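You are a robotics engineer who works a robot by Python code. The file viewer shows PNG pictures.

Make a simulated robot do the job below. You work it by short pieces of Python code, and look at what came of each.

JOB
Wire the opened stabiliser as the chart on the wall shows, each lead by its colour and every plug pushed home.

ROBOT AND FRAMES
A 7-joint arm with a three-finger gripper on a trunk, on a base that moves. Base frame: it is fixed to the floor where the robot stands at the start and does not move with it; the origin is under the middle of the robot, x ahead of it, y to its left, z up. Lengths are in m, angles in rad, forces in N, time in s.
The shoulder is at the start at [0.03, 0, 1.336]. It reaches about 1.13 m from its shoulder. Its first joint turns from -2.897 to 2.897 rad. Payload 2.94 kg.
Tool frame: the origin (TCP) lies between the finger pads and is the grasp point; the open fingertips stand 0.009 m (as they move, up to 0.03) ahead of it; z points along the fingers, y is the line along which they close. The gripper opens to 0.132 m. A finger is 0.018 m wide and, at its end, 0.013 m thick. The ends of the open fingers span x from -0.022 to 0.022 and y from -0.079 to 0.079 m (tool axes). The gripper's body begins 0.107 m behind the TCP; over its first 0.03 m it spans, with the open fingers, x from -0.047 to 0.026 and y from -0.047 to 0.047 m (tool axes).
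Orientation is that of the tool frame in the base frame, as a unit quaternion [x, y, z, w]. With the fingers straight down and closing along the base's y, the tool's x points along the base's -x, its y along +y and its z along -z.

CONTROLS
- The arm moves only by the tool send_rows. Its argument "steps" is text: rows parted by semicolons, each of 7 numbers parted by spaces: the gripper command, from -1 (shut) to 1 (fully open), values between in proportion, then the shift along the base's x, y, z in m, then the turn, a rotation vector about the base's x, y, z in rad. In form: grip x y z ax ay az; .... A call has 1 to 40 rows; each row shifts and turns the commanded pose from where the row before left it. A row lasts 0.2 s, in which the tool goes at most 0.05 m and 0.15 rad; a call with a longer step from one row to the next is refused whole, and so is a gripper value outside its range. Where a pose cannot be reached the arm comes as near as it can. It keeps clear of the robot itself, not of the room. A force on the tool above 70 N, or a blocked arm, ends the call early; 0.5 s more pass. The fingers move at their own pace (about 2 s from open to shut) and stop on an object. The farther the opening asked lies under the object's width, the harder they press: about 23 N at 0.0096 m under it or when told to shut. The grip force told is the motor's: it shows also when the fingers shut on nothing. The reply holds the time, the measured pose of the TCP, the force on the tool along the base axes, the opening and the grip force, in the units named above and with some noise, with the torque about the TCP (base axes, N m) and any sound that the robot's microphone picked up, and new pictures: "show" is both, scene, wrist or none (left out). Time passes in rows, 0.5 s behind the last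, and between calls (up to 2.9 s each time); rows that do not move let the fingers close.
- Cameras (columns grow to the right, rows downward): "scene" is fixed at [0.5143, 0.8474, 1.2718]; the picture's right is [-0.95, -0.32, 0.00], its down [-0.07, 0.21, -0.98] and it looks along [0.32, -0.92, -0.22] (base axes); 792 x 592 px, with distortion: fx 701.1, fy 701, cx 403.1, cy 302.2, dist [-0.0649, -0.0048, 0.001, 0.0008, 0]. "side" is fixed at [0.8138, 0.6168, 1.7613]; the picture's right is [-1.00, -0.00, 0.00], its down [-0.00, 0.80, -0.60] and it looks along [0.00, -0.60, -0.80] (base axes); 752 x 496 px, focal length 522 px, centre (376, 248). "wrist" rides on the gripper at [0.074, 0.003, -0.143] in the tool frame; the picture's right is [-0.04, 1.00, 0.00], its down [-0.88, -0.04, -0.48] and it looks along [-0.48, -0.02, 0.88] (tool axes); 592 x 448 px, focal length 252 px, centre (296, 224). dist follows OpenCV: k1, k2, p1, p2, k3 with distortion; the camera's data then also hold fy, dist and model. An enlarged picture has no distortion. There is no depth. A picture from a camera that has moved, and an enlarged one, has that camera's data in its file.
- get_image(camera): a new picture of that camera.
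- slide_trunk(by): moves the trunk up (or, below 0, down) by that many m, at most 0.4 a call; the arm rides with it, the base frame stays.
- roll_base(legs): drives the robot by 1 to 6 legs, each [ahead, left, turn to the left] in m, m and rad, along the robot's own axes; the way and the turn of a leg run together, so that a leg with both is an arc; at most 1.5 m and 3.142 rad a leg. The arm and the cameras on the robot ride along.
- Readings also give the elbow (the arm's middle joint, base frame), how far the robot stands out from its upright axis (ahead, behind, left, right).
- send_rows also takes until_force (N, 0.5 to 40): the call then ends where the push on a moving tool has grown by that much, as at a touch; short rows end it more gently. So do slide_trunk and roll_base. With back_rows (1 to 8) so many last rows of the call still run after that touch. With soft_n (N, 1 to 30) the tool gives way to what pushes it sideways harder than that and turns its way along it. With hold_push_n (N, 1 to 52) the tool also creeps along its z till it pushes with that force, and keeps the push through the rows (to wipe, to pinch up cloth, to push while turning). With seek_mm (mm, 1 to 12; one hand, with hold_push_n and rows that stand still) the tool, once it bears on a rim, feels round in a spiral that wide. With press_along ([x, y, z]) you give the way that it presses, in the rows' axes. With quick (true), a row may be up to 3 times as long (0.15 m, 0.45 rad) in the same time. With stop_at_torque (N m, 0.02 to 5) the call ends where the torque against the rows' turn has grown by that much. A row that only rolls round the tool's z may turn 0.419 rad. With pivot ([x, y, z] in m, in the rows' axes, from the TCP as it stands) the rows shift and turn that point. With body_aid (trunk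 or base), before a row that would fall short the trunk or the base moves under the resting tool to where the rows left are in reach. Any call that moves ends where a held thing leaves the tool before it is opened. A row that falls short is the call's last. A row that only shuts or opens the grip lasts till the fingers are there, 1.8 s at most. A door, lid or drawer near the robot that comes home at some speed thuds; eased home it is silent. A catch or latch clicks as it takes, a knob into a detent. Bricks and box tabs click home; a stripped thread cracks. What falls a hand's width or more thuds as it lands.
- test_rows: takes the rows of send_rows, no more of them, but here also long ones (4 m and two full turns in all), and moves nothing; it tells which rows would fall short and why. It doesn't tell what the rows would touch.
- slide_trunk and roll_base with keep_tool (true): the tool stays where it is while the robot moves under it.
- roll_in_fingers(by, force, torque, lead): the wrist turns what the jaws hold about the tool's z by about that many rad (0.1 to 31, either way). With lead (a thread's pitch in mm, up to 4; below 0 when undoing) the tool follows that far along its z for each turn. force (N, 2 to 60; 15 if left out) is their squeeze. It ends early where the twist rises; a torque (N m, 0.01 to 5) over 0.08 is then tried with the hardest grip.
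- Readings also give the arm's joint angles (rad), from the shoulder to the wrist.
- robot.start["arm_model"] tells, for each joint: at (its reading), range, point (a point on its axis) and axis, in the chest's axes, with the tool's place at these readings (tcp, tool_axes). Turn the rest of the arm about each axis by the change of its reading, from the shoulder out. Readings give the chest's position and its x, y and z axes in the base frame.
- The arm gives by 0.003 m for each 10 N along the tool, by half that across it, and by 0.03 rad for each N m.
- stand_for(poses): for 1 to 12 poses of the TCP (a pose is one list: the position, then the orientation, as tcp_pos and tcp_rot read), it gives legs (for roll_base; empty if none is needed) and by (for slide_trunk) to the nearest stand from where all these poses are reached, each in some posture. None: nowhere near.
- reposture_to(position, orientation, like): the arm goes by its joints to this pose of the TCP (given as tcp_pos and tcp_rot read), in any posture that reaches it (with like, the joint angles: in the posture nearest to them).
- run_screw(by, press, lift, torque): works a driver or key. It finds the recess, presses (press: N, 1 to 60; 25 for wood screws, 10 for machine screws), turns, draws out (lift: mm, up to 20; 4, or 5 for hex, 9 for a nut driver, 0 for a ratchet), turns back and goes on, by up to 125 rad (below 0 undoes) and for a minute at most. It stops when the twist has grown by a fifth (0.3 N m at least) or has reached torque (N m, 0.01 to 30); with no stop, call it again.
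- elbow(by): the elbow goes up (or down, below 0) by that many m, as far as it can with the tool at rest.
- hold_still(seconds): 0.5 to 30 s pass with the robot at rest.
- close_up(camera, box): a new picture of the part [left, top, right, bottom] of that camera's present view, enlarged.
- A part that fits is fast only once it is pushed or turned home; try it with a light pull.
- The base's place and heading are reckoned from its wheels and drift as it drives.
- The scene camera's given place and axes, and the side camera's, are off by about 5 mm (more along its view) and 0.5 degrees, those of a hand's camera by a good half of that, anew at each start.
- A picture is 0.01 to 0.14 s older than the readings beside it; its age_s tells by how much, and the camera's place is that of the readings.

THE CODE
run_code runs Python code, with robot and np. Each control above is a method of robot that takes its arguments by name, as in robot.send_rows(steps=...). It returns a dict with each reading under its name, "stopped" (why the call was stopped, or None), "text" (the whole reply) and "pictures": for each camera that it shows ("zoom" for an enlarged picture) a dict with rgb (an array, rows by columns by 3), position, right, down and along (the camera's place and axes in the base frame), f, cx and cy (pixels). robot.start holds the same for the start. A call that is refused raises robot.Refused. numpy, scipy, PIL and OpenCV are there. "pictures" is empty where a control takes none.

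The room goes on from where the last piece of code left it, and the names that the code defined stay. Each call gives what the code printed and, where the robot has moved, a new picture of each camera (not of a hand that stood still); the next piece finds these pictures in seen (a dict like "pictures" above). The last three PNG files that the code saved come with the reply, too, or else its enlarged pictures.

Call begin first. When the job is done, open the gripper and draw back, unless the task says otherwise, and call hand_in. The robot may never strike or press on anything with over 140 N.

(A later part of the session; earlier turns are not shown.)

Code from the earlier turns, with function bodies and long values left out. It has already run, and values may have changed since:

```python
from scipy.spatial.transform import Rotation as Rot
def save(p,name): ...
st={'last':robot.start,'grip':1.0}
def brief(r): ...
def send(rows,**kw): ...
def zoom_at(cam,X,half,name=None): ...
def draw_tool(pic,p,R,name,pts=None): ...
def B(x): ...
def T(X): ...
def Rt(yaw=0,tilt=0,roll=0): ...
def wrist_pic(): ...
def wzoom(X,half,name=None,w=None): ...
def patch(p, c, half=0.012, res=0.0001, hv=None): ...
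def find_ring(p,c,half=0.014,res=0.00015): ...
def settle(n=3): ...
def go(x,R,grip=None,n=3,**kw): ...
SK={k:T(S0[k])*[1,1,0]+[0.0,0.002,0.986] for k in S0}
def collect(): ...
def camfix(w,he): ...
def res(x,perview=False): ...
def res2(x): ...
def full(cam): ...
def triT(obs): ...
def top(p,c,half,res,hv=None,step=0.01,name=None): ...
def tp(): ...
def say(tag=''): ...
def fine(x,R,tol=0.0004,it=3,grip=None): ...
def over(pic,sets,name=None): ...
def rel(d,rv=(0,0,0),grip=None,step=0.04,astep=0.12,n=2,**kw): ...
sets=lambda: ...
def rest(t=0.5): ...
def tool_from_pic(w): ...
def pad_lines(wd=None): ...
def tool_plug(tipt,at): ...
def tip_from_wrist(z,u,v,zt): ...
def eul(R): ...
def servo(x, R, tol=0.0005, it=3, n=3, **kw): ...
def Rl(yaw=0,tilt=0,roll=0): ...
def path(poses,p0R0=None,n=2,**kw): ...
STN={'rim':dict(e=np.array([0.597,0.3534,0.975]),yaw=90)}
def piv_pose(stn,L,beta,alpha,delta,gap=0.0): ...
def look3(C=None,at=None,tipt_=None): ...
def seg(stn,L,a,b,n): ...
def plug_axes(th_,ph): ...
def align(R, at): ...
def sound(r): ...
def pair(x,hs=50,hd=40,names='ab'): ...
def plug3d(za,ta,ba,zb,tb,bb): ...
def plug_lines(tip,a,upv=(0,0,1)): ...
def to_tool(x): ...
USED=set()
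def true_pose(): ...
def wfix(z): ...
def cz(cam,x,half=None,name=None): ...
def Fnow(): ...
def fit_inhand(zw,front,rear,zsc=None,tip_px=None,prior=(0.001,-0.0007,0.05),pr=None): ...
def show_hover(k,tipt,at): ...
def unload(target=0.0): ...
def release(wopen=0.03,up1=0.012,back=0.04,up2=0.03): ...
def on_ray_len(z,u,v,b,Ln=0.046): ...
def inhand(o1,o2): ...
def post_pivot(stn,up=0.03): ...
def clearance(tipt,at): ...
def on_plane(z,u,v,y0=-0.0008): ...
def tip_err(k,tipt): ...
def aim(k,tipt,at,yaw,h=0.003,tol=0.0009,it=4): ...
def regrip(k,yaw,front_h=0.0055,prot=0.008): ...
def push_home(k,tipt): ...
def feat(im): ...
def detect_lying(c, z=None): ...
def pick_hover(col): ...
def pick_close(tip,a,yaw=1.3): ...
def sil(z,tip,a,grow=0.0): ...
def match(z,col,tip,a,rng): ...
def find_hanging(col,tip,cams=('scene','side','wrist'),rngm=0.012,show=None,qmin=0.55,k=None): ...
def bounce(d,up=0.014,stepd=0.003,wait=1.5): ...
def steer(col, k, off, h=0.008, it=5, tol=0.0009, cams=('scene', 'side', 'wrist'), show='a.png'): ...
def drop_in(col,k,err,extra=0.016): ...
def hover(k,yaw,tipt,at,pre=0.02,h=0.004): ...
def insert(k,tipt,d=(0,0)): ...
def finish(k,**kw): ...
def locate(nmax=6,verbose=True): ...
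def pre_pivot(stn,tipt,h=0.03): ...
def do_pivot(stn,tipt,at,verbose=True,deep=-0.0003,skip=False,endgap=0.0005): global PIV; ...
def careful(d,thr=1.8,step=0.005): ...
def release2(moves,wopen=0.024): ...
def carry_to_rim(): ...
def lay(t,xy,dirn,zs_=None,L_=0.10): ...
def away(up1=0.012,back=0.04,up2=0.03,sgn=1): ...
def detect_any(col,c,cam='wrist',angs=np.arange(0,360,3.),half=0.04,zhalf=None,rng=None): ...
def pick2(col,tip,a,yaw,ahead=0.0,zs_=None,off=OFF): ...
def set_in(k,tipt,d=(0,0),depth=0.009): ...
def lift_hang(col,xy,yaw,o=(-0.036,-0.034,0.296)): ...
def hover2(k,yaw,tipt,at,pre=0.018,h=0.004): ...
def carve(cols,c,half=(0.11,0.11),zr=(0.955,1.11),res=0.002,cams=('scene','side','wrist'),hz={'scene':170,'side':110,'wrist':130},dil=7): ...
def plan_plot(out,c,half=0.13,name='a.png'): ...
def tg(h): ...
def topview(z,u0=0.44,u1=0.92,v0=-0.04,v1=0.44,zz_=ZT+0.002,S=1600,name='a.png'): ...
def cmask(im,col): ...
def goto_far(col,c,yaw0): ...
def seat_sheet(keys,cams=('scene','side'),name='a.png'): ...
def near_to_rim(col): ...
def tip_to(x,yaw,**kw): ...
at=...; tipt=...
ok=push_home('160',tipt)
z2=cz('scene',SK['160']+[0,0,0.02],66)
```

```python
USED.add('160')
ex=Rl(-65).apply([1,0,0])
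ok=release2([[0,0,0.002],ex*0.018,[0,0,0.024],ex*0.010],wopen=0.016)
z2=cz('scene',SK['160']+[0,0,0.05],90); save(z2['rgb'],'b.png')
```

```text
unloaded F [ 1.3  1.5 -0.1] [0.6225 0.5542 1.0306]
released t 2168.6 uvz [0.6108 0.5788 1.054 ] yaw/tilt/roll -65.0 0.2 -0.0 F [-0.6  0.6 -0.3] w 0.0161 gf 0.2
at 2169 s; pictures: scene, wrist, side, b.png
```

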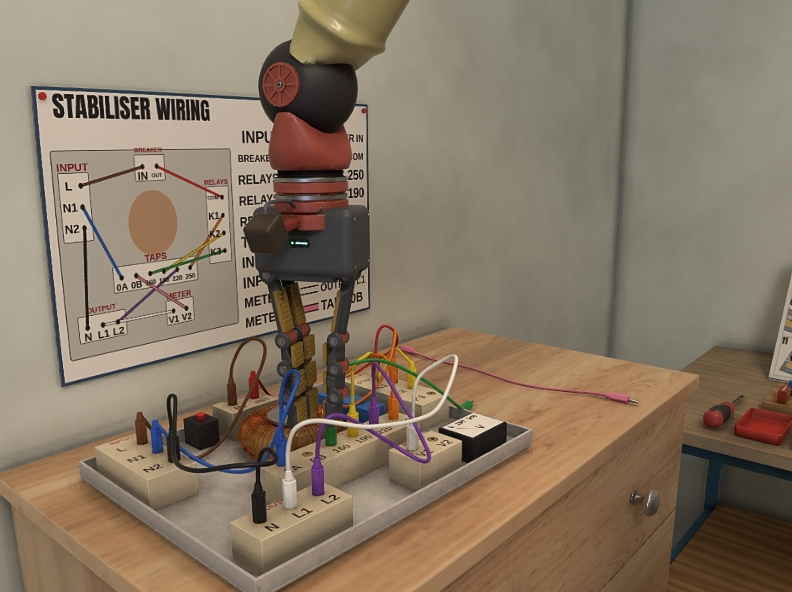

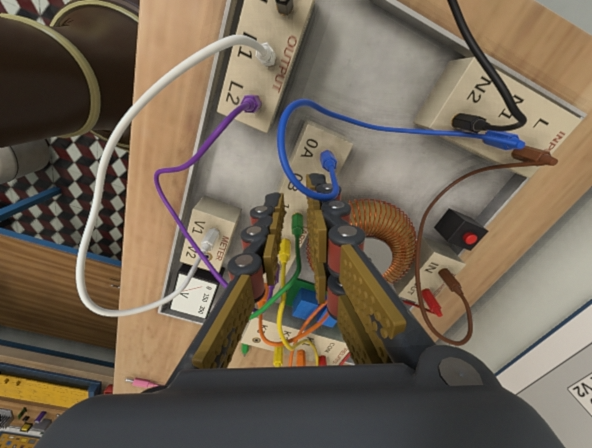

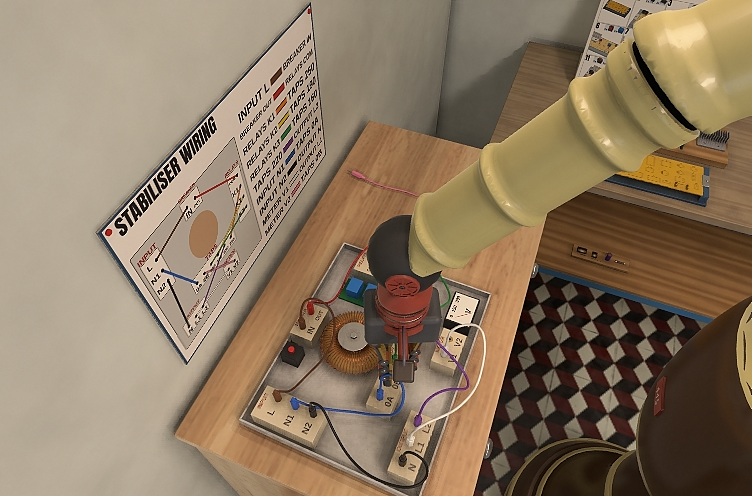

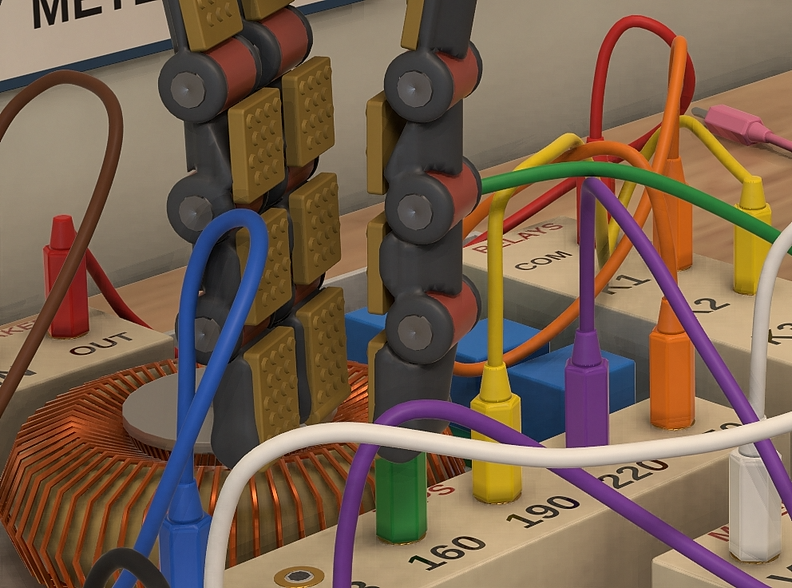

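```python
ok=careful(-ex*0.003+[0,0,0.03],thr=1.5) and careful([0,0,0.07],thr=1.5,step=0.008)
say()
if ok:
    go([0.61,0.52,1.19],Rt(-30),step=0.02,astep=0.12,n=0)
    go([0.60,0.40,1.19],Rt(20),step=0.02,astep=0.12,n=3)
    st['corr']=(np.zeros(3),Rot.identity()); locate()
    out,pics=carve(['green','purple','orange','yellow'],(0.62,0.42),half=(0.12,0.17),hz={'scene':170,'side':130,'wrist':170})
    plan_plot(out,(0.62,0.42),half=0.16,name='a.png')
    save(pics[0]['rgb'],'b.png'); save(pics[1]['rgb'],'c.png')
```

```text
t 2173.6 uvz [0.6109 0.5755 1.1563] yaw/tilt/roll -65.0 0.2 -0.0 F [-0.4  0.1 -0.4] w 0.0161 gf 0.1 
locate 3 d mm [-0.7 -1.1  1.4] rot deg [ 0.03  0.02 -0.07] rms 0.30
at 2178 s; pictures: scene, wrist, side, a.png, b.png, c.png
```

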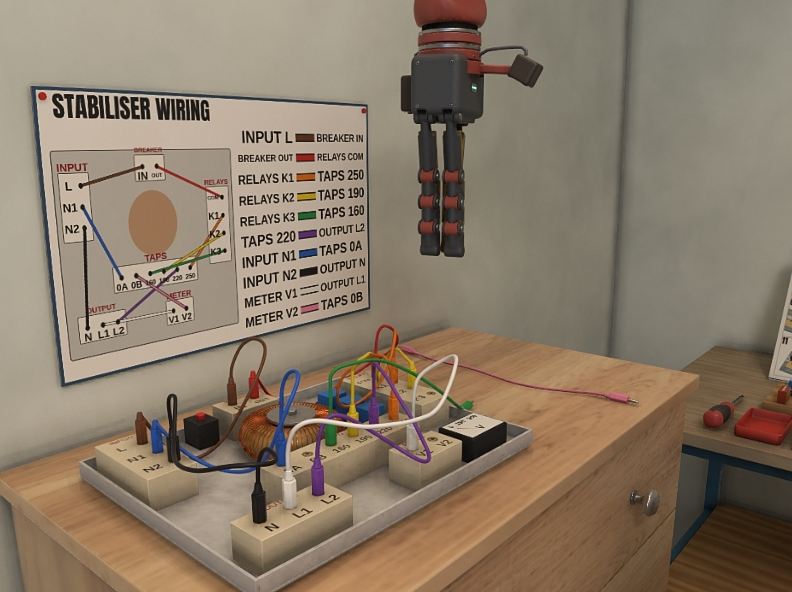

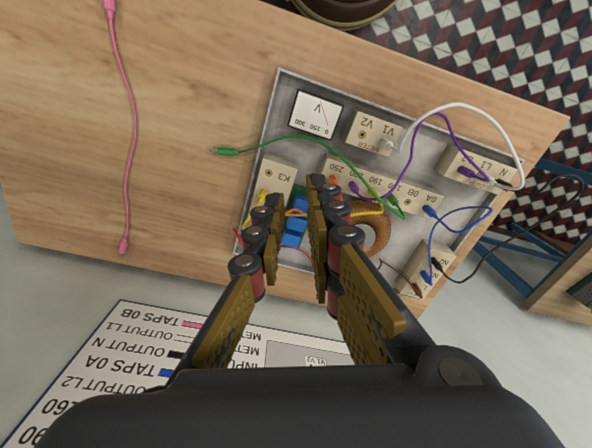

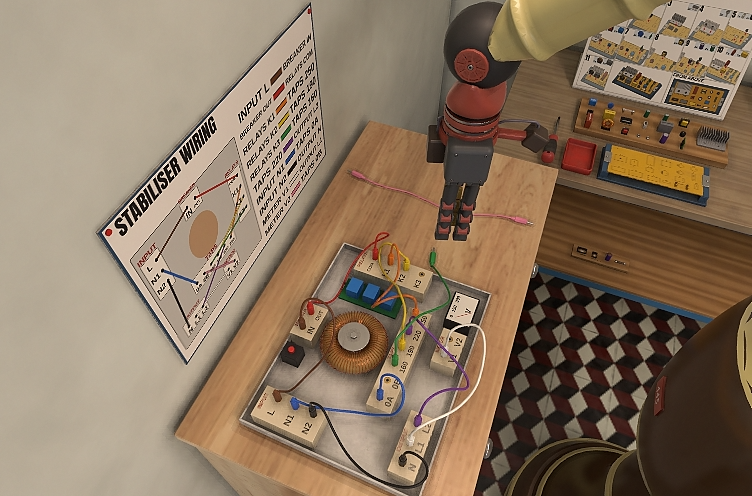

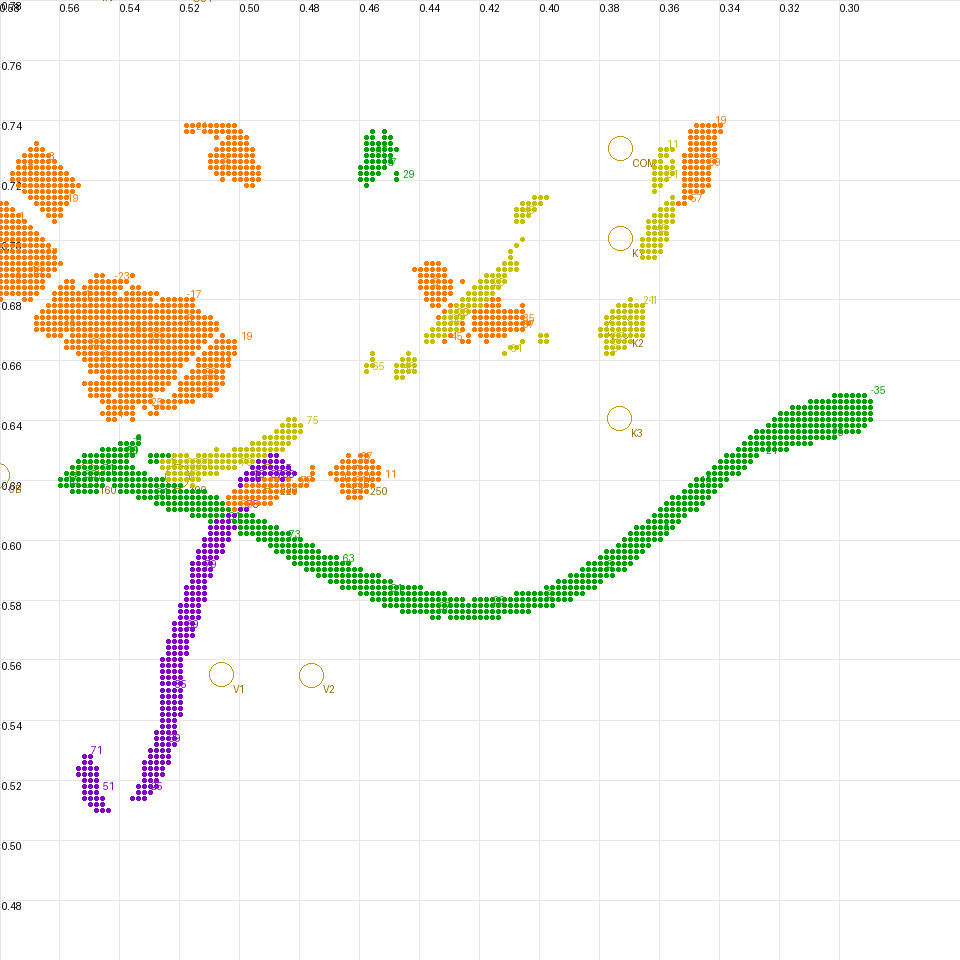

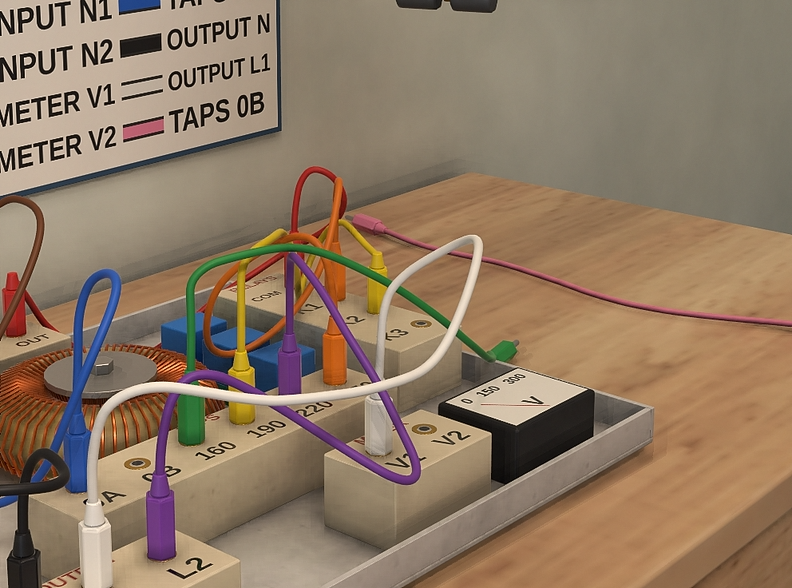

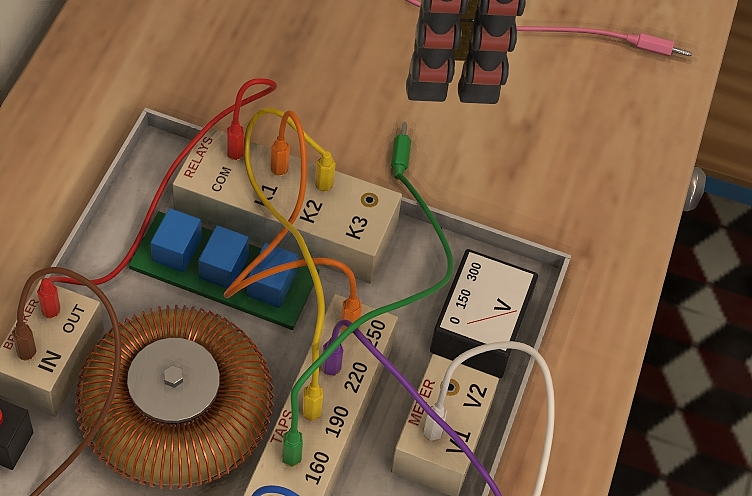

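```python
tip,a,yaw=goto_far('green',(0.641,0.302),105)
```

```text
t 2182.3 uvz [0.6355 0.3216 1.0701] yaw/tilt/roll 104.9 -0.3 0.3 F [ 0.6  0.  -0.3] w 0.0202 gf 0.1 
[0.6468 0.2812 0.957 ] [ 0.225  -0.9744 -0.    ] 103.0 0.9349390919158361
at 2182 s; pictures: scene, wrist, side, a.png
```

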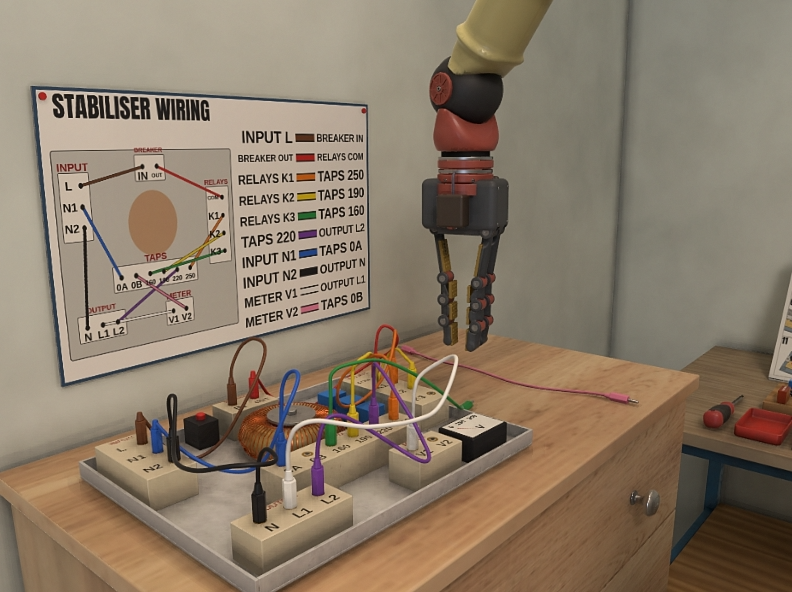

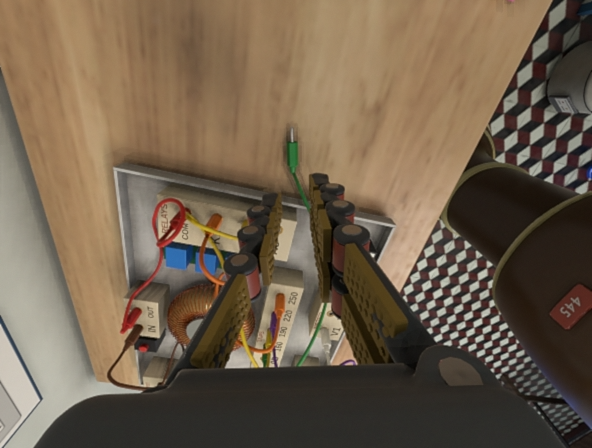

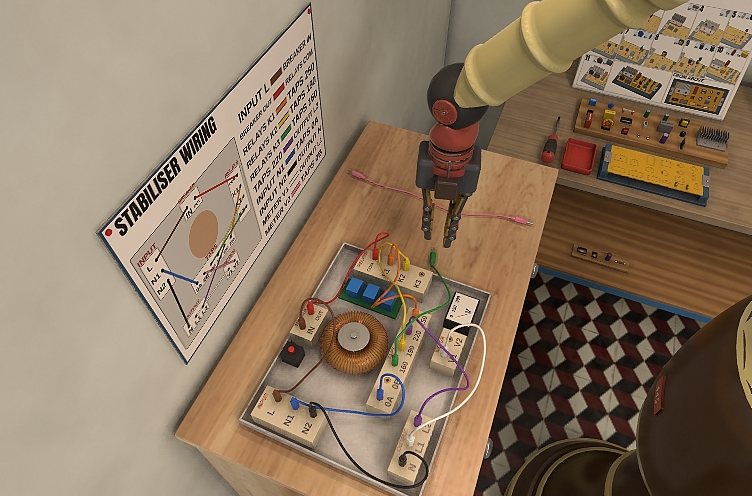

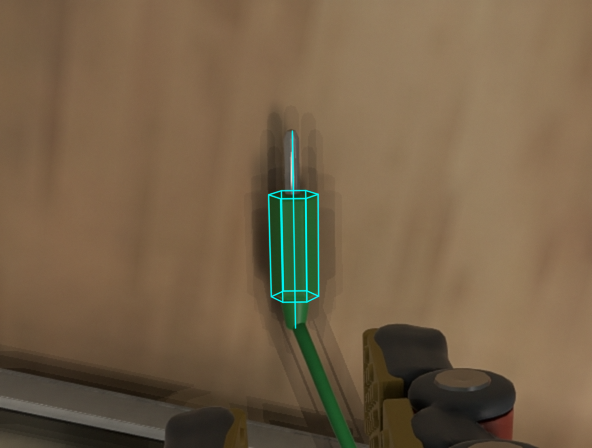

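```python
R1=Rl(yaw); q=tip-R1.apply([0.0285,-0.0007,0]); go([q[0],q[1],1.02],Rt(yaw),step=0.012,n=2); true_pose()
tipt,at=pick2('green',tip,a,yaw,off=0.0285); print(tipt,at)
p,R=true_pose(); z=cz('wrist',p+R.apply([0,0,0.023]),50); save(over(z,[(tool_plug(tipt,at),(0,255,255))]),'c.png')
```

```text
before closing: tip in tool [ 0.0284 -0.0014  0.0213] yaw 103.0 q 0.73 F [ 0.  -0.1 -0. ]
picked t 2192.7 uvz [0.6399 0.308  1.0042] yaw/tilt/roll 103.4 0.1 -0.2 F [-0.3  0.2 -0. ] w 0.0115 gf 11.0 
[ 0.0284 -0.0007  0.0225] [1. 0. 0.]
at 2193 s; pictures: scene, wrist, side, c.png
```

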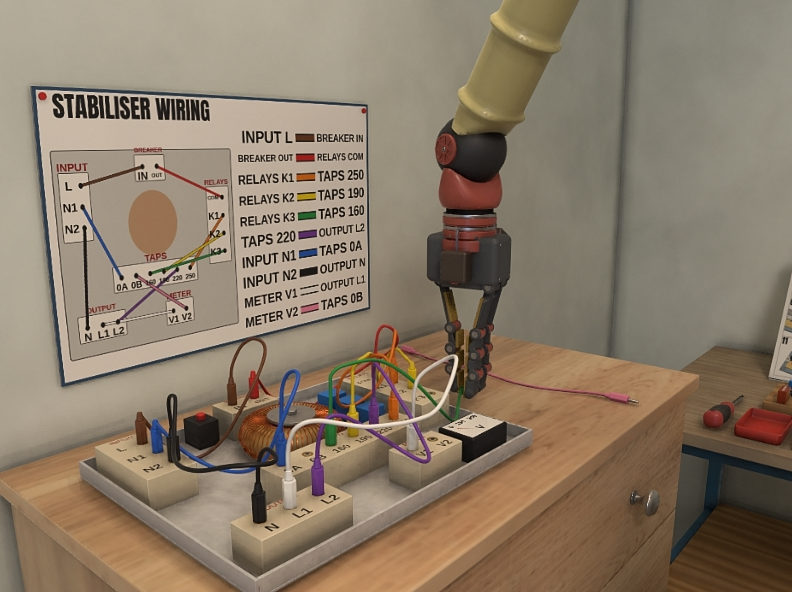

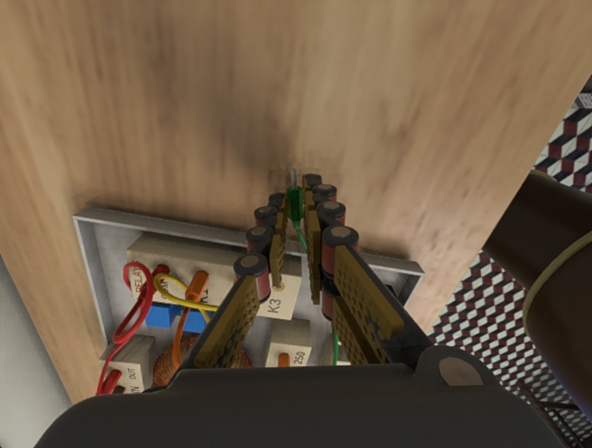

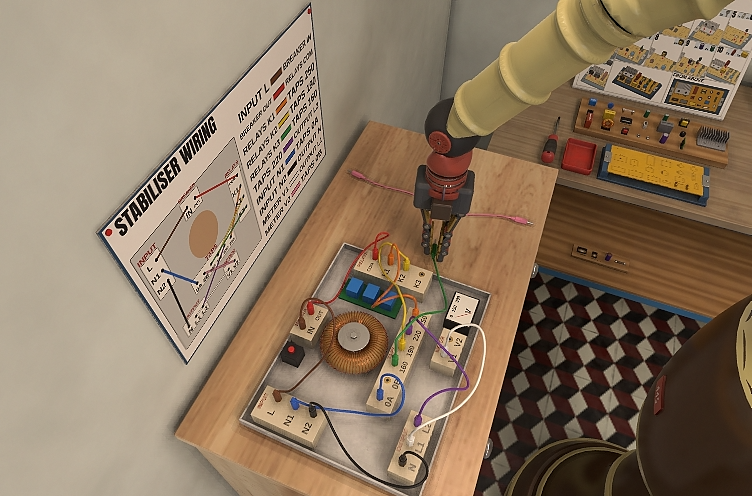

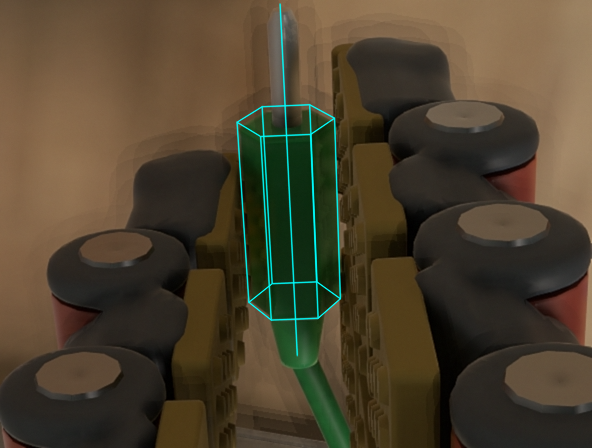

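```python
go([0.635,0.30,1.06],Rt(100),step=0.01,n=0)
go([0.60,0.33,1.08],Rt(90),step=0.01,astep=0.08,n=1)
stn=STN['rim']; pre_pivot(stn,tipt); say()
z1=cz('scene',[0.60,0.42,1.03],120,'b.png'); z2=cz('side',[0.61,0.42,1.02],100,'c.png')
```

```text
locate 1 d mm [-1.3  0.2 -0.3] rot deg [ 0.    0.01 -0.  ] rms 0.23
 t 2200.1 uvz [0.5947 0.3613 1.0402] yaw/tilt/roll 89.8 49.0 -0.4 F [ 0.3  0.  -0.3] w 0.0115 gf 11.5
at 2200 s; pictures: scene, wrist, side, b.png, c.png
```

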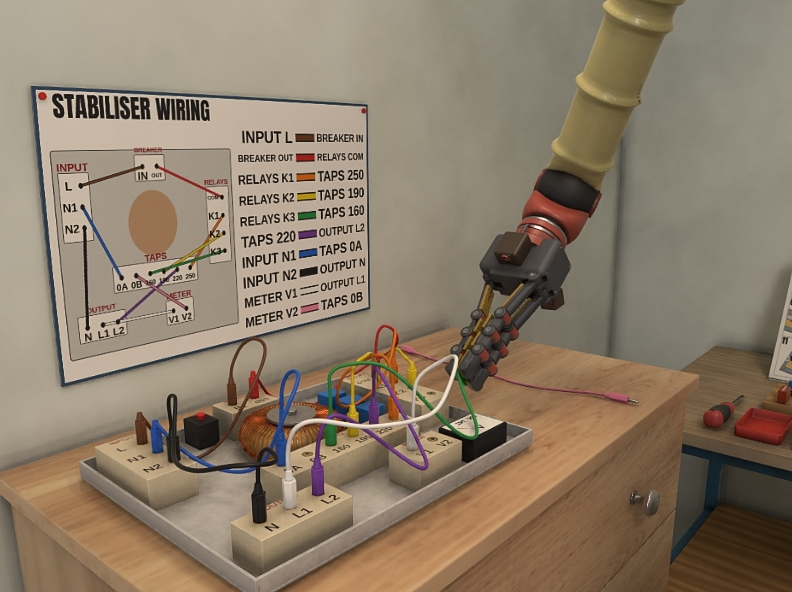

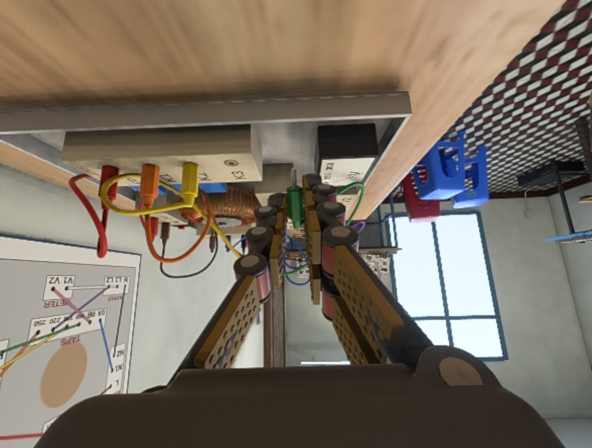

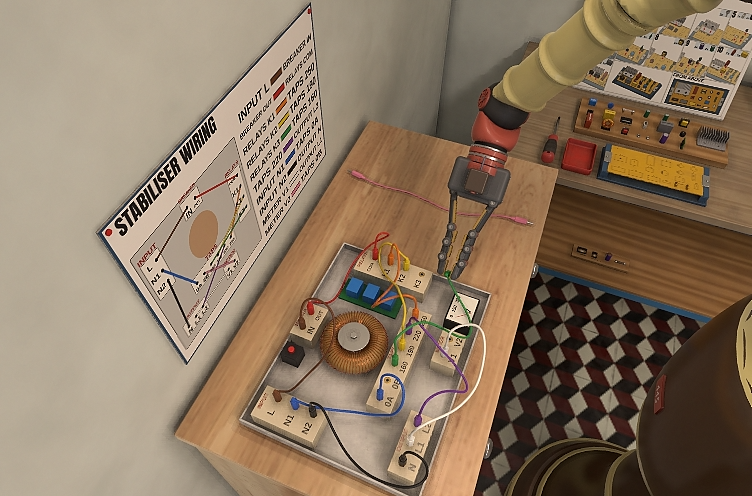

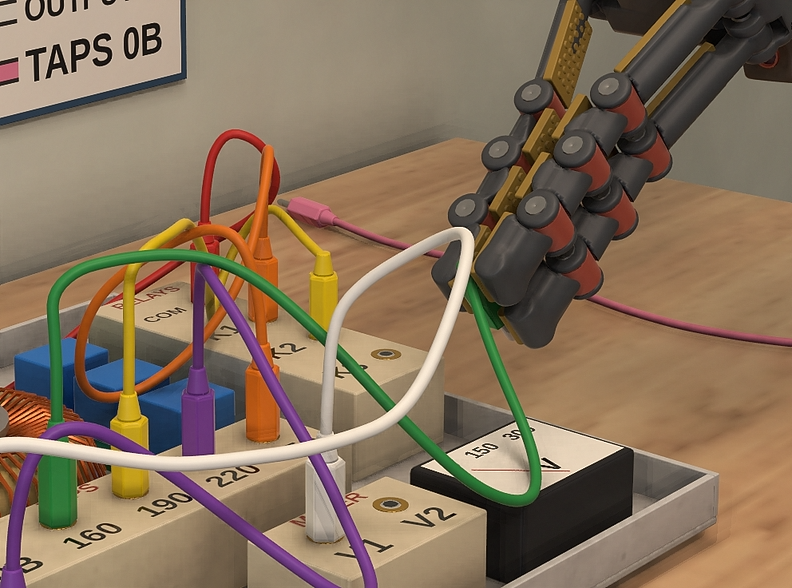

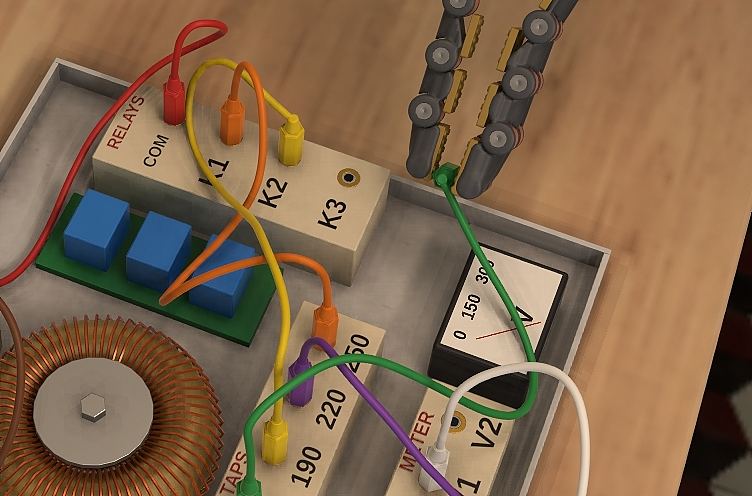

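```python
ok=do_pivot(stn,tipt,at)
if ok: zs=post_pivot(stn)
```

```text
start err [-1.  -0.9  0.1] F [-0.2  0.1  0. ] | 20: err [ 1.8  4.2 -2.6] F [ 0.2  7.4 -1.2] w 0.0115 | 42: err [1.1 1.4 2.2] F [0.2 2.4 0.6] w 0.0101 | 66: err [-0.2  1.6  2.1] F [-0.2  1.   0.2] w 0.0101 | 90: err [ 0.7  2.5 -0.6] F [-0.3  0.9  1.3] w 0.0101
 t 2216.0 uvz [0.5994 0.3593 1.0457] yaw/tilt/roll 90.3 -0.2 0.3 F [ 0.2 -0.  -0. ] w 0.0101 gf 22.6 
locate 1 d mm [-0.5  0.3  0.1] rot deg [0. 0. 0.] rms 0.10
at 2216 s; pictures: scene, wrist, side, a.png, b.png
```

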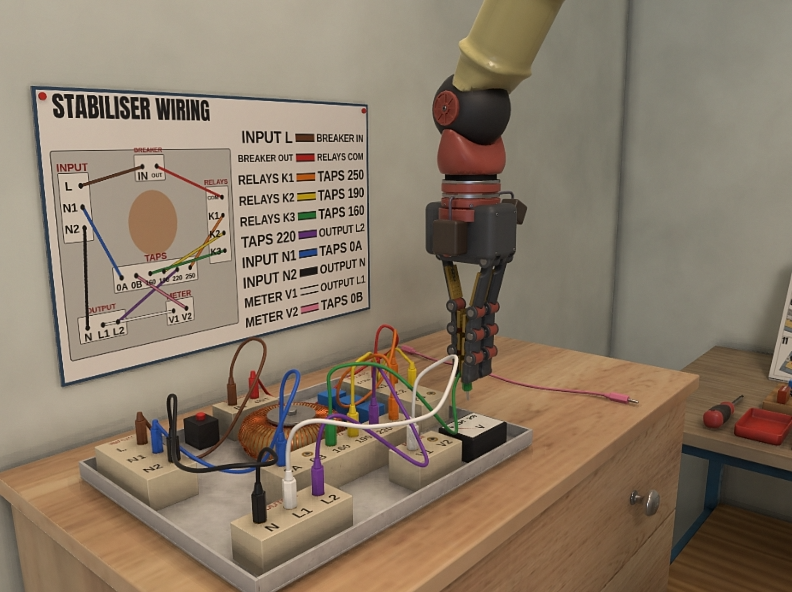

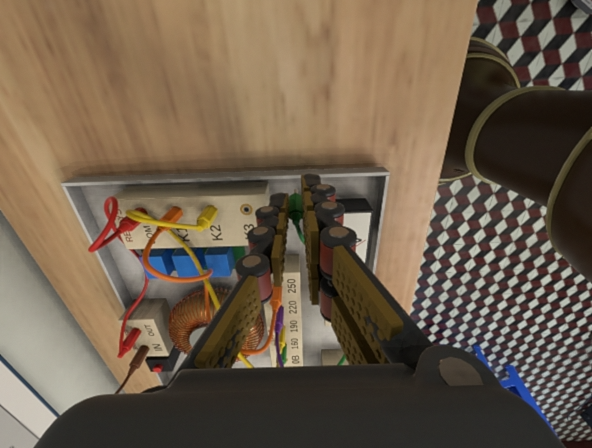

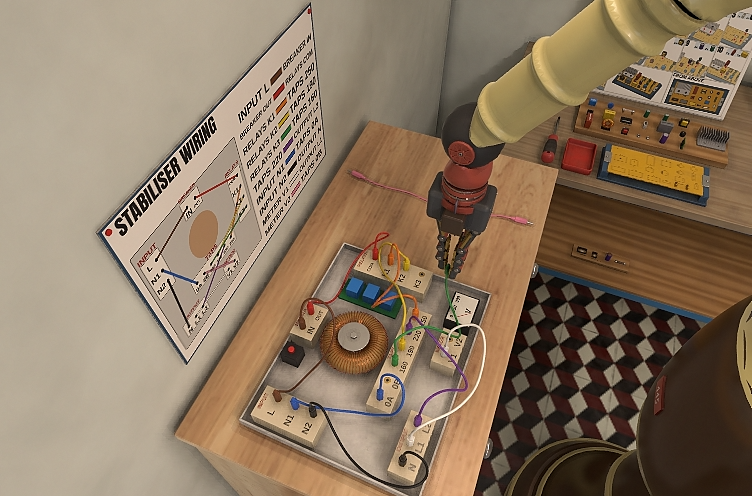

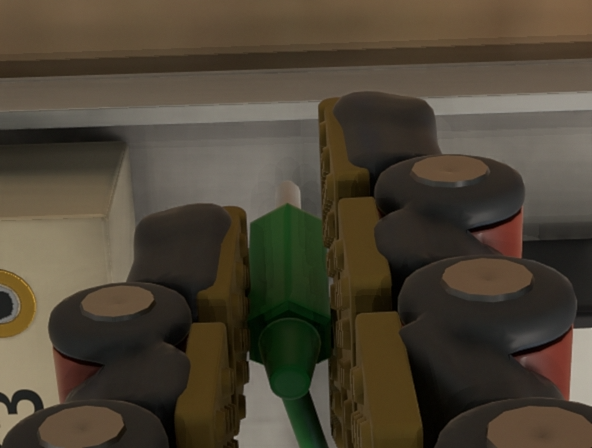

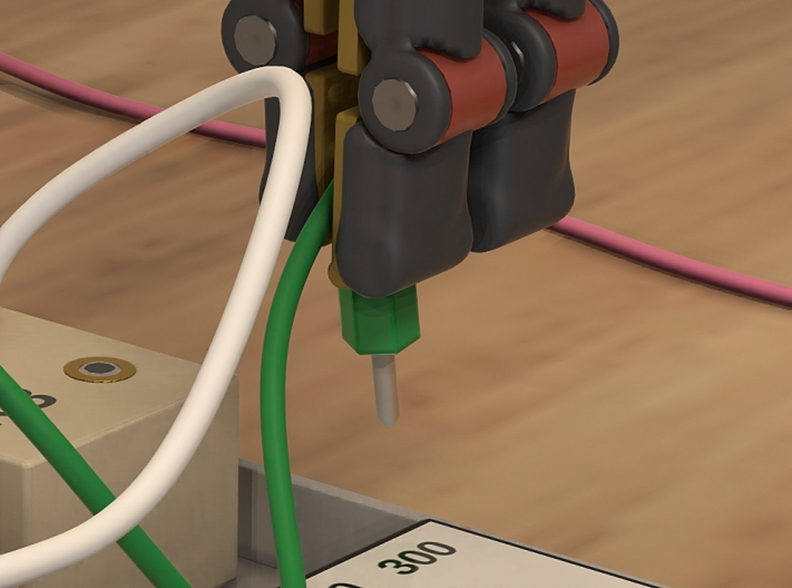

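```python
tipt,at=fit_inhand(zs[0],(287,204),(288,297),zs[1],(390,428),prior=(0,-0.0007,0.052)); clearance(tipt,at)
save(np.hstack([over(zs[0],[(tool_plug(tipt,at),(0,255,255))])[:,100:500],over(zs[1],[(tool_plug(tipt,at),(0,255,255))])[70:518,150:650]]),'a.png')
z1=cz('scene',[0.60,0.42,1.03],120,'b.png'); z2=cz('side',[0.61,0.42,1.02],100,'c.png')
```

```text
tip [ 0.0001 -0.      0.0536] angles [ 6.3534 -0.4175] res [ 0.5 -0.4 -0.1  0.1 -0.9 -0.3]
lead above front face 8.5 mm, beside axis 24.6
trail above front face 13.4 mm, beside axis -19.2
thumb- above front face 11.9 mm, beside axis -6.3
at 2216 s; pictures: a.png, b.png, c.png
```

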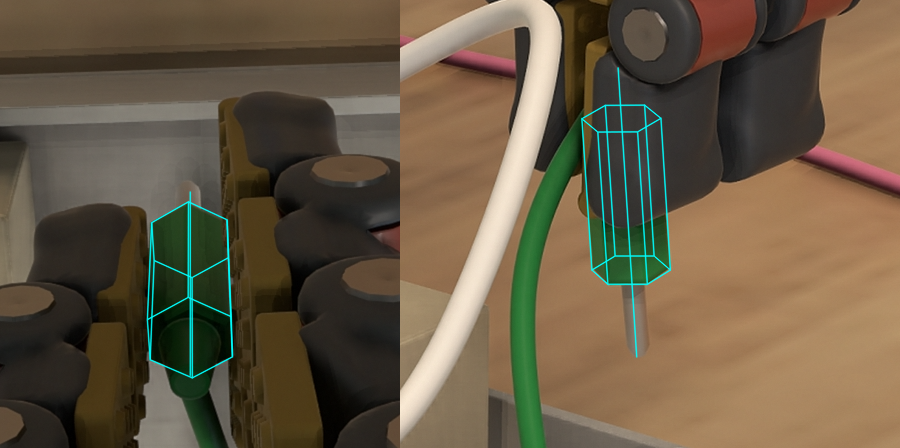

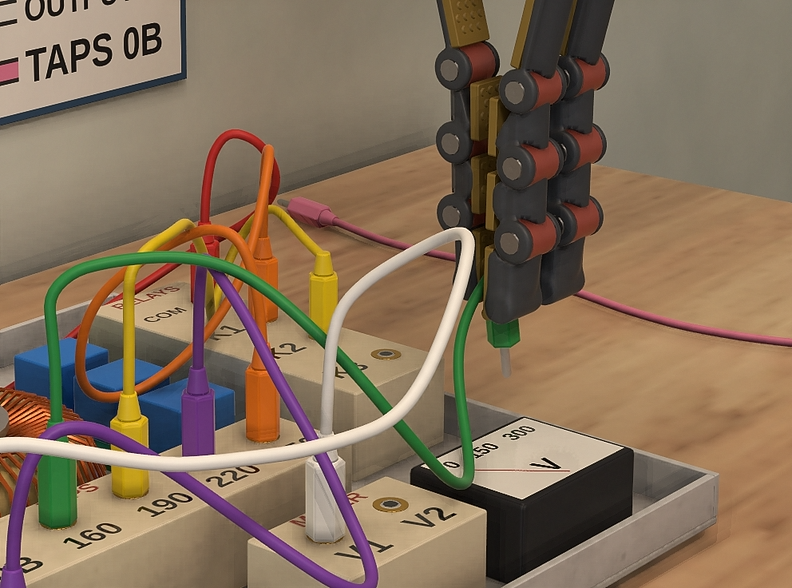

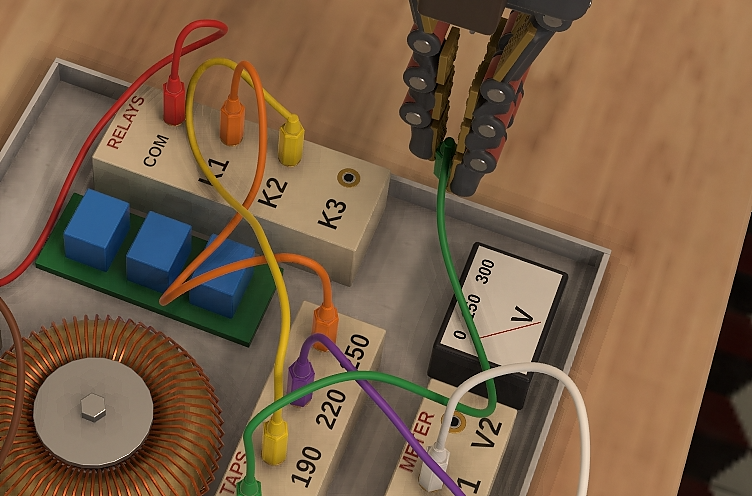

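```python
go([0.61,0.335,1.10],Rt(80),step=0.008,astep=0.08,n=0)
go([0.67,0.32,1.15],Rt(60),step=0.008,astep=0.08,n=0)
r=go([0.71,0.325,1.17],Rt(50),step=0.006,astep=0.08,n=2,until_force=1.5); print(r['stopped']); say()
z1=cz('scene',[0.64,0.44,1.07],130,'b.png'); z2=cz('side',[0.65,0.43,1.05],110,'c.png')
```

```text
None
 t 2223.0 uvz [0.7098 0.3248 1.1709] yaw/tilt/roll 50.1 -0.4 0.1 F [-0.   0.3  0.1] w 0.0101 gf 22.9
at 2223 s; pictures: scene, wrist, side, b.png, c.png
```

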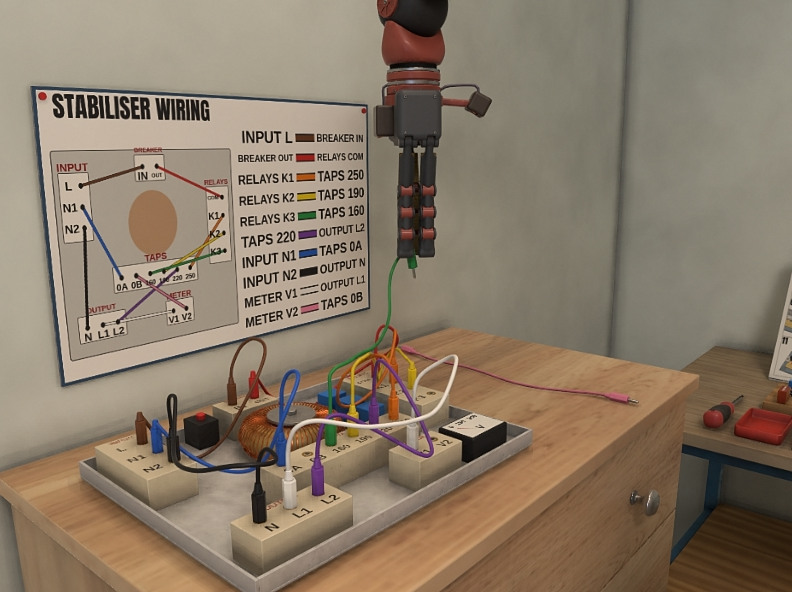

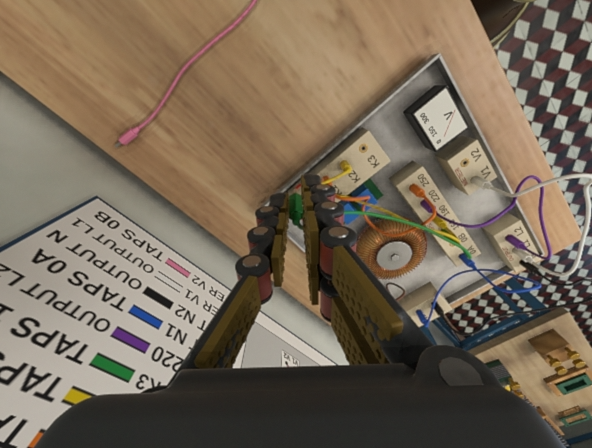

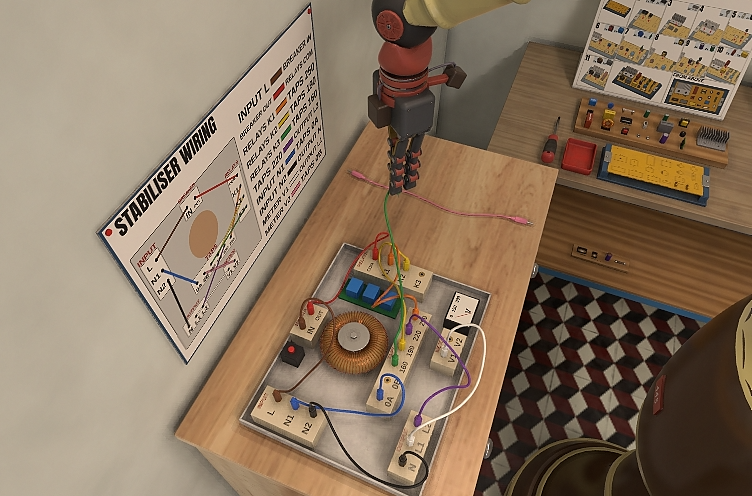

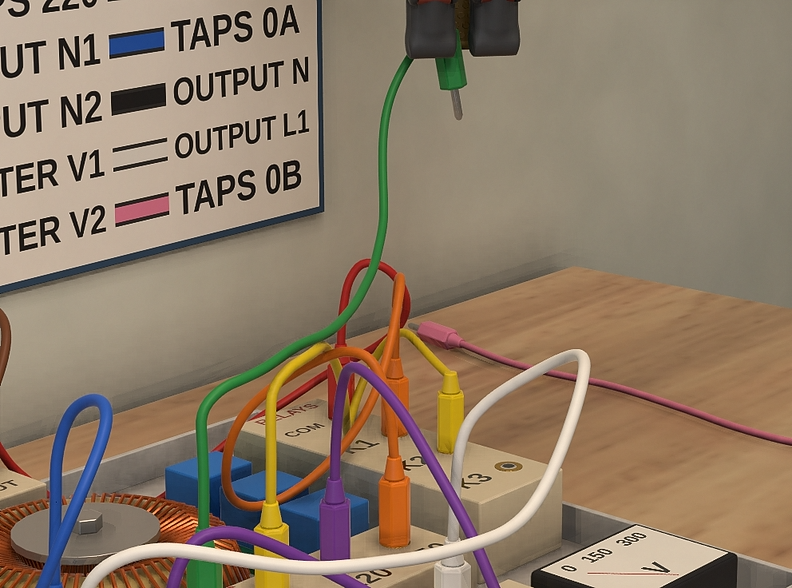

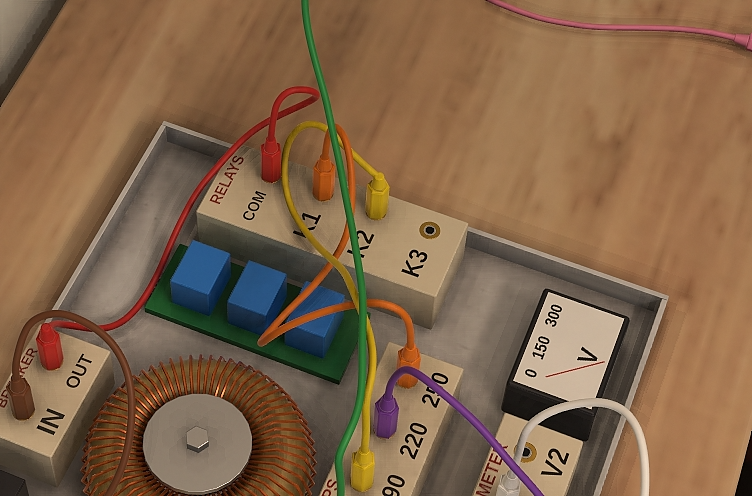

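```python
tip_to([0.69,0.365,1.115],40,step=0.007)
tip_to([0.645,0.372,1.085],40,step=0.007)
tip_to([0.638,0.372,1.05],40,step=0.006,n=2); say()
z1=cz('scene',[0.64,0.44,1.05],120,'b.png'); z2=cz('side',[0.65,0.43,1.03],100,'c.png')
```

```text
t 2228.7 uvz [0.6338 0.3681 1.1046] yaw/tilt/roll 40.0 6.4 -0.4 F [-0.5 -0.  -0. ] w 0.0101 gf 22.7
at 2229 s; pictures: scene, wrist, side, b.png, c.png
```

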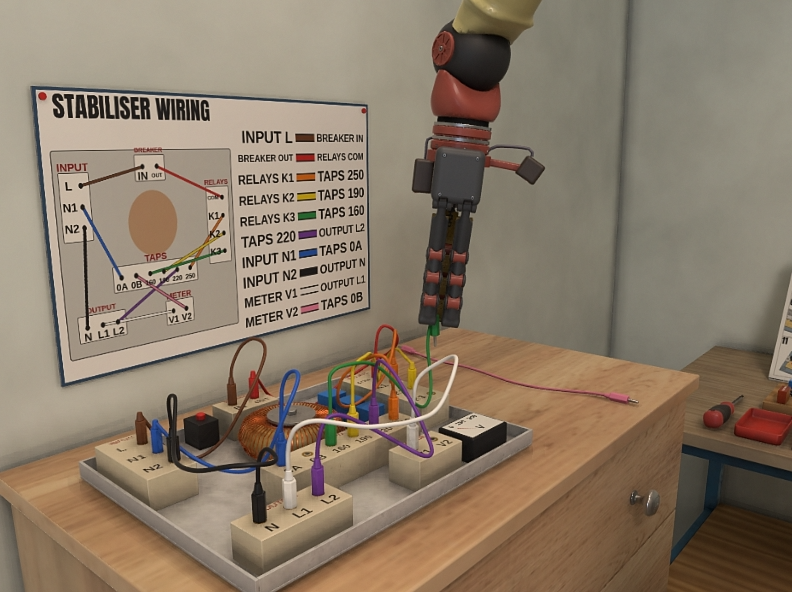

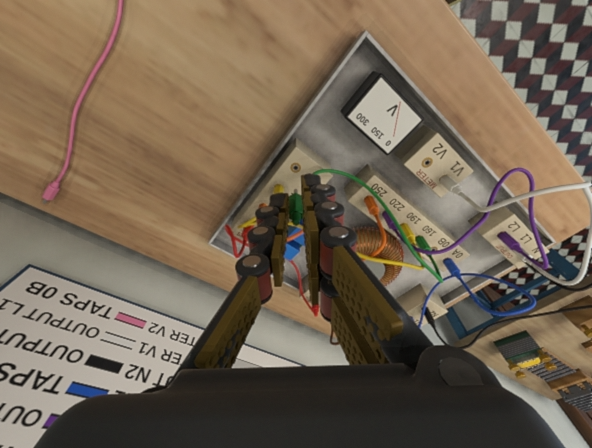

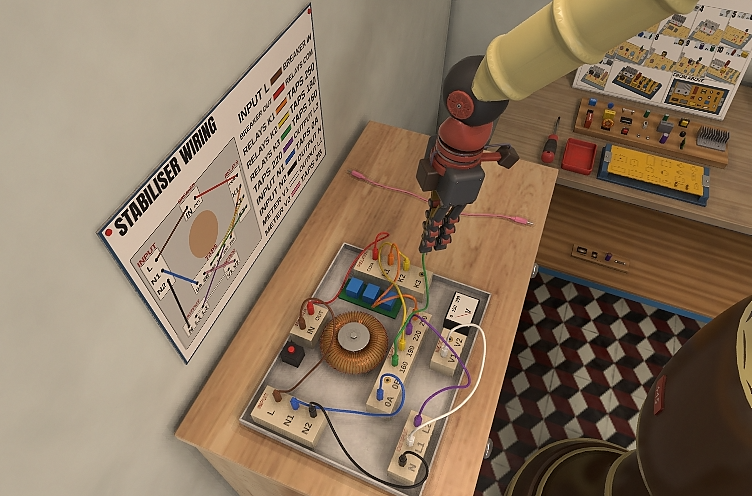

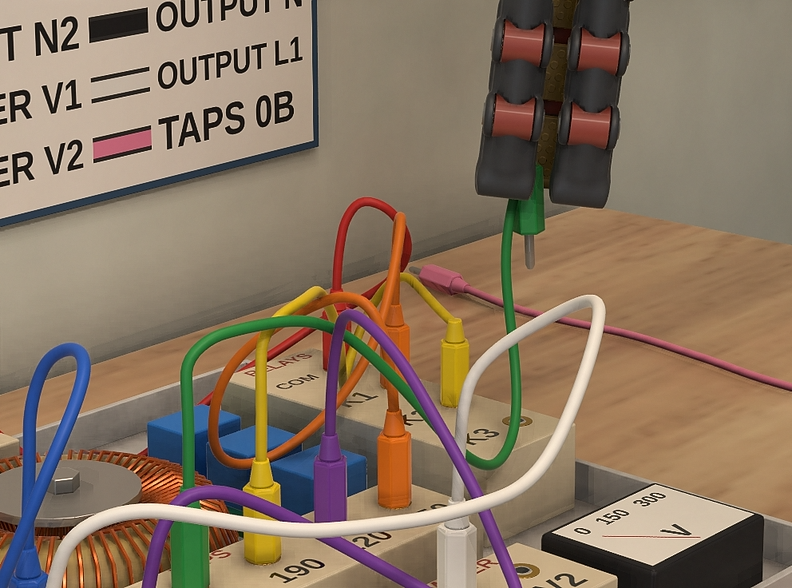

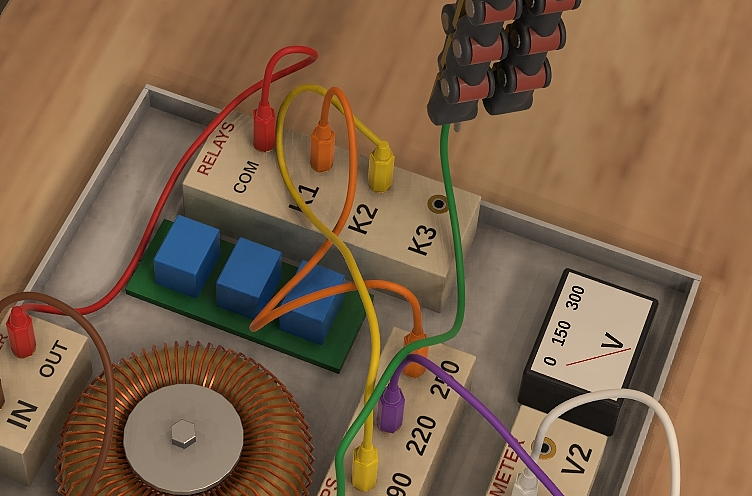

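```python
tip_to([0.640,0.3735,1.02],35,step=0.005,n=2)
hover2('K3',35,tipt,at,pre=0.014); zs=show_hover('K3',tipt,at); say()
z1=cz('scene',[0.62,0.44,1.03],120,'b.png'); z2=cz('side',[0.63,0.43,1.02],100,'c.png')
```

```text
locate 1 d mm [-0.9  0.1  0.1] rot deg [0.   0.01 0.02] rms 0.16
tip err mm [0.1 0.5 4.5] F [ 0.1  0.2 -0.4] iters 1
 t 2232.7 uvz [0.6366 0.3706 1.0512] yaw/tilt/roll 34.8 6.6 -0.1 F [ 0.1  0.2 -0.4] w 0.0101 gf 22.6
at 2233 s; pictures: scene, wrist, side, a.png, b.png, c.png
```

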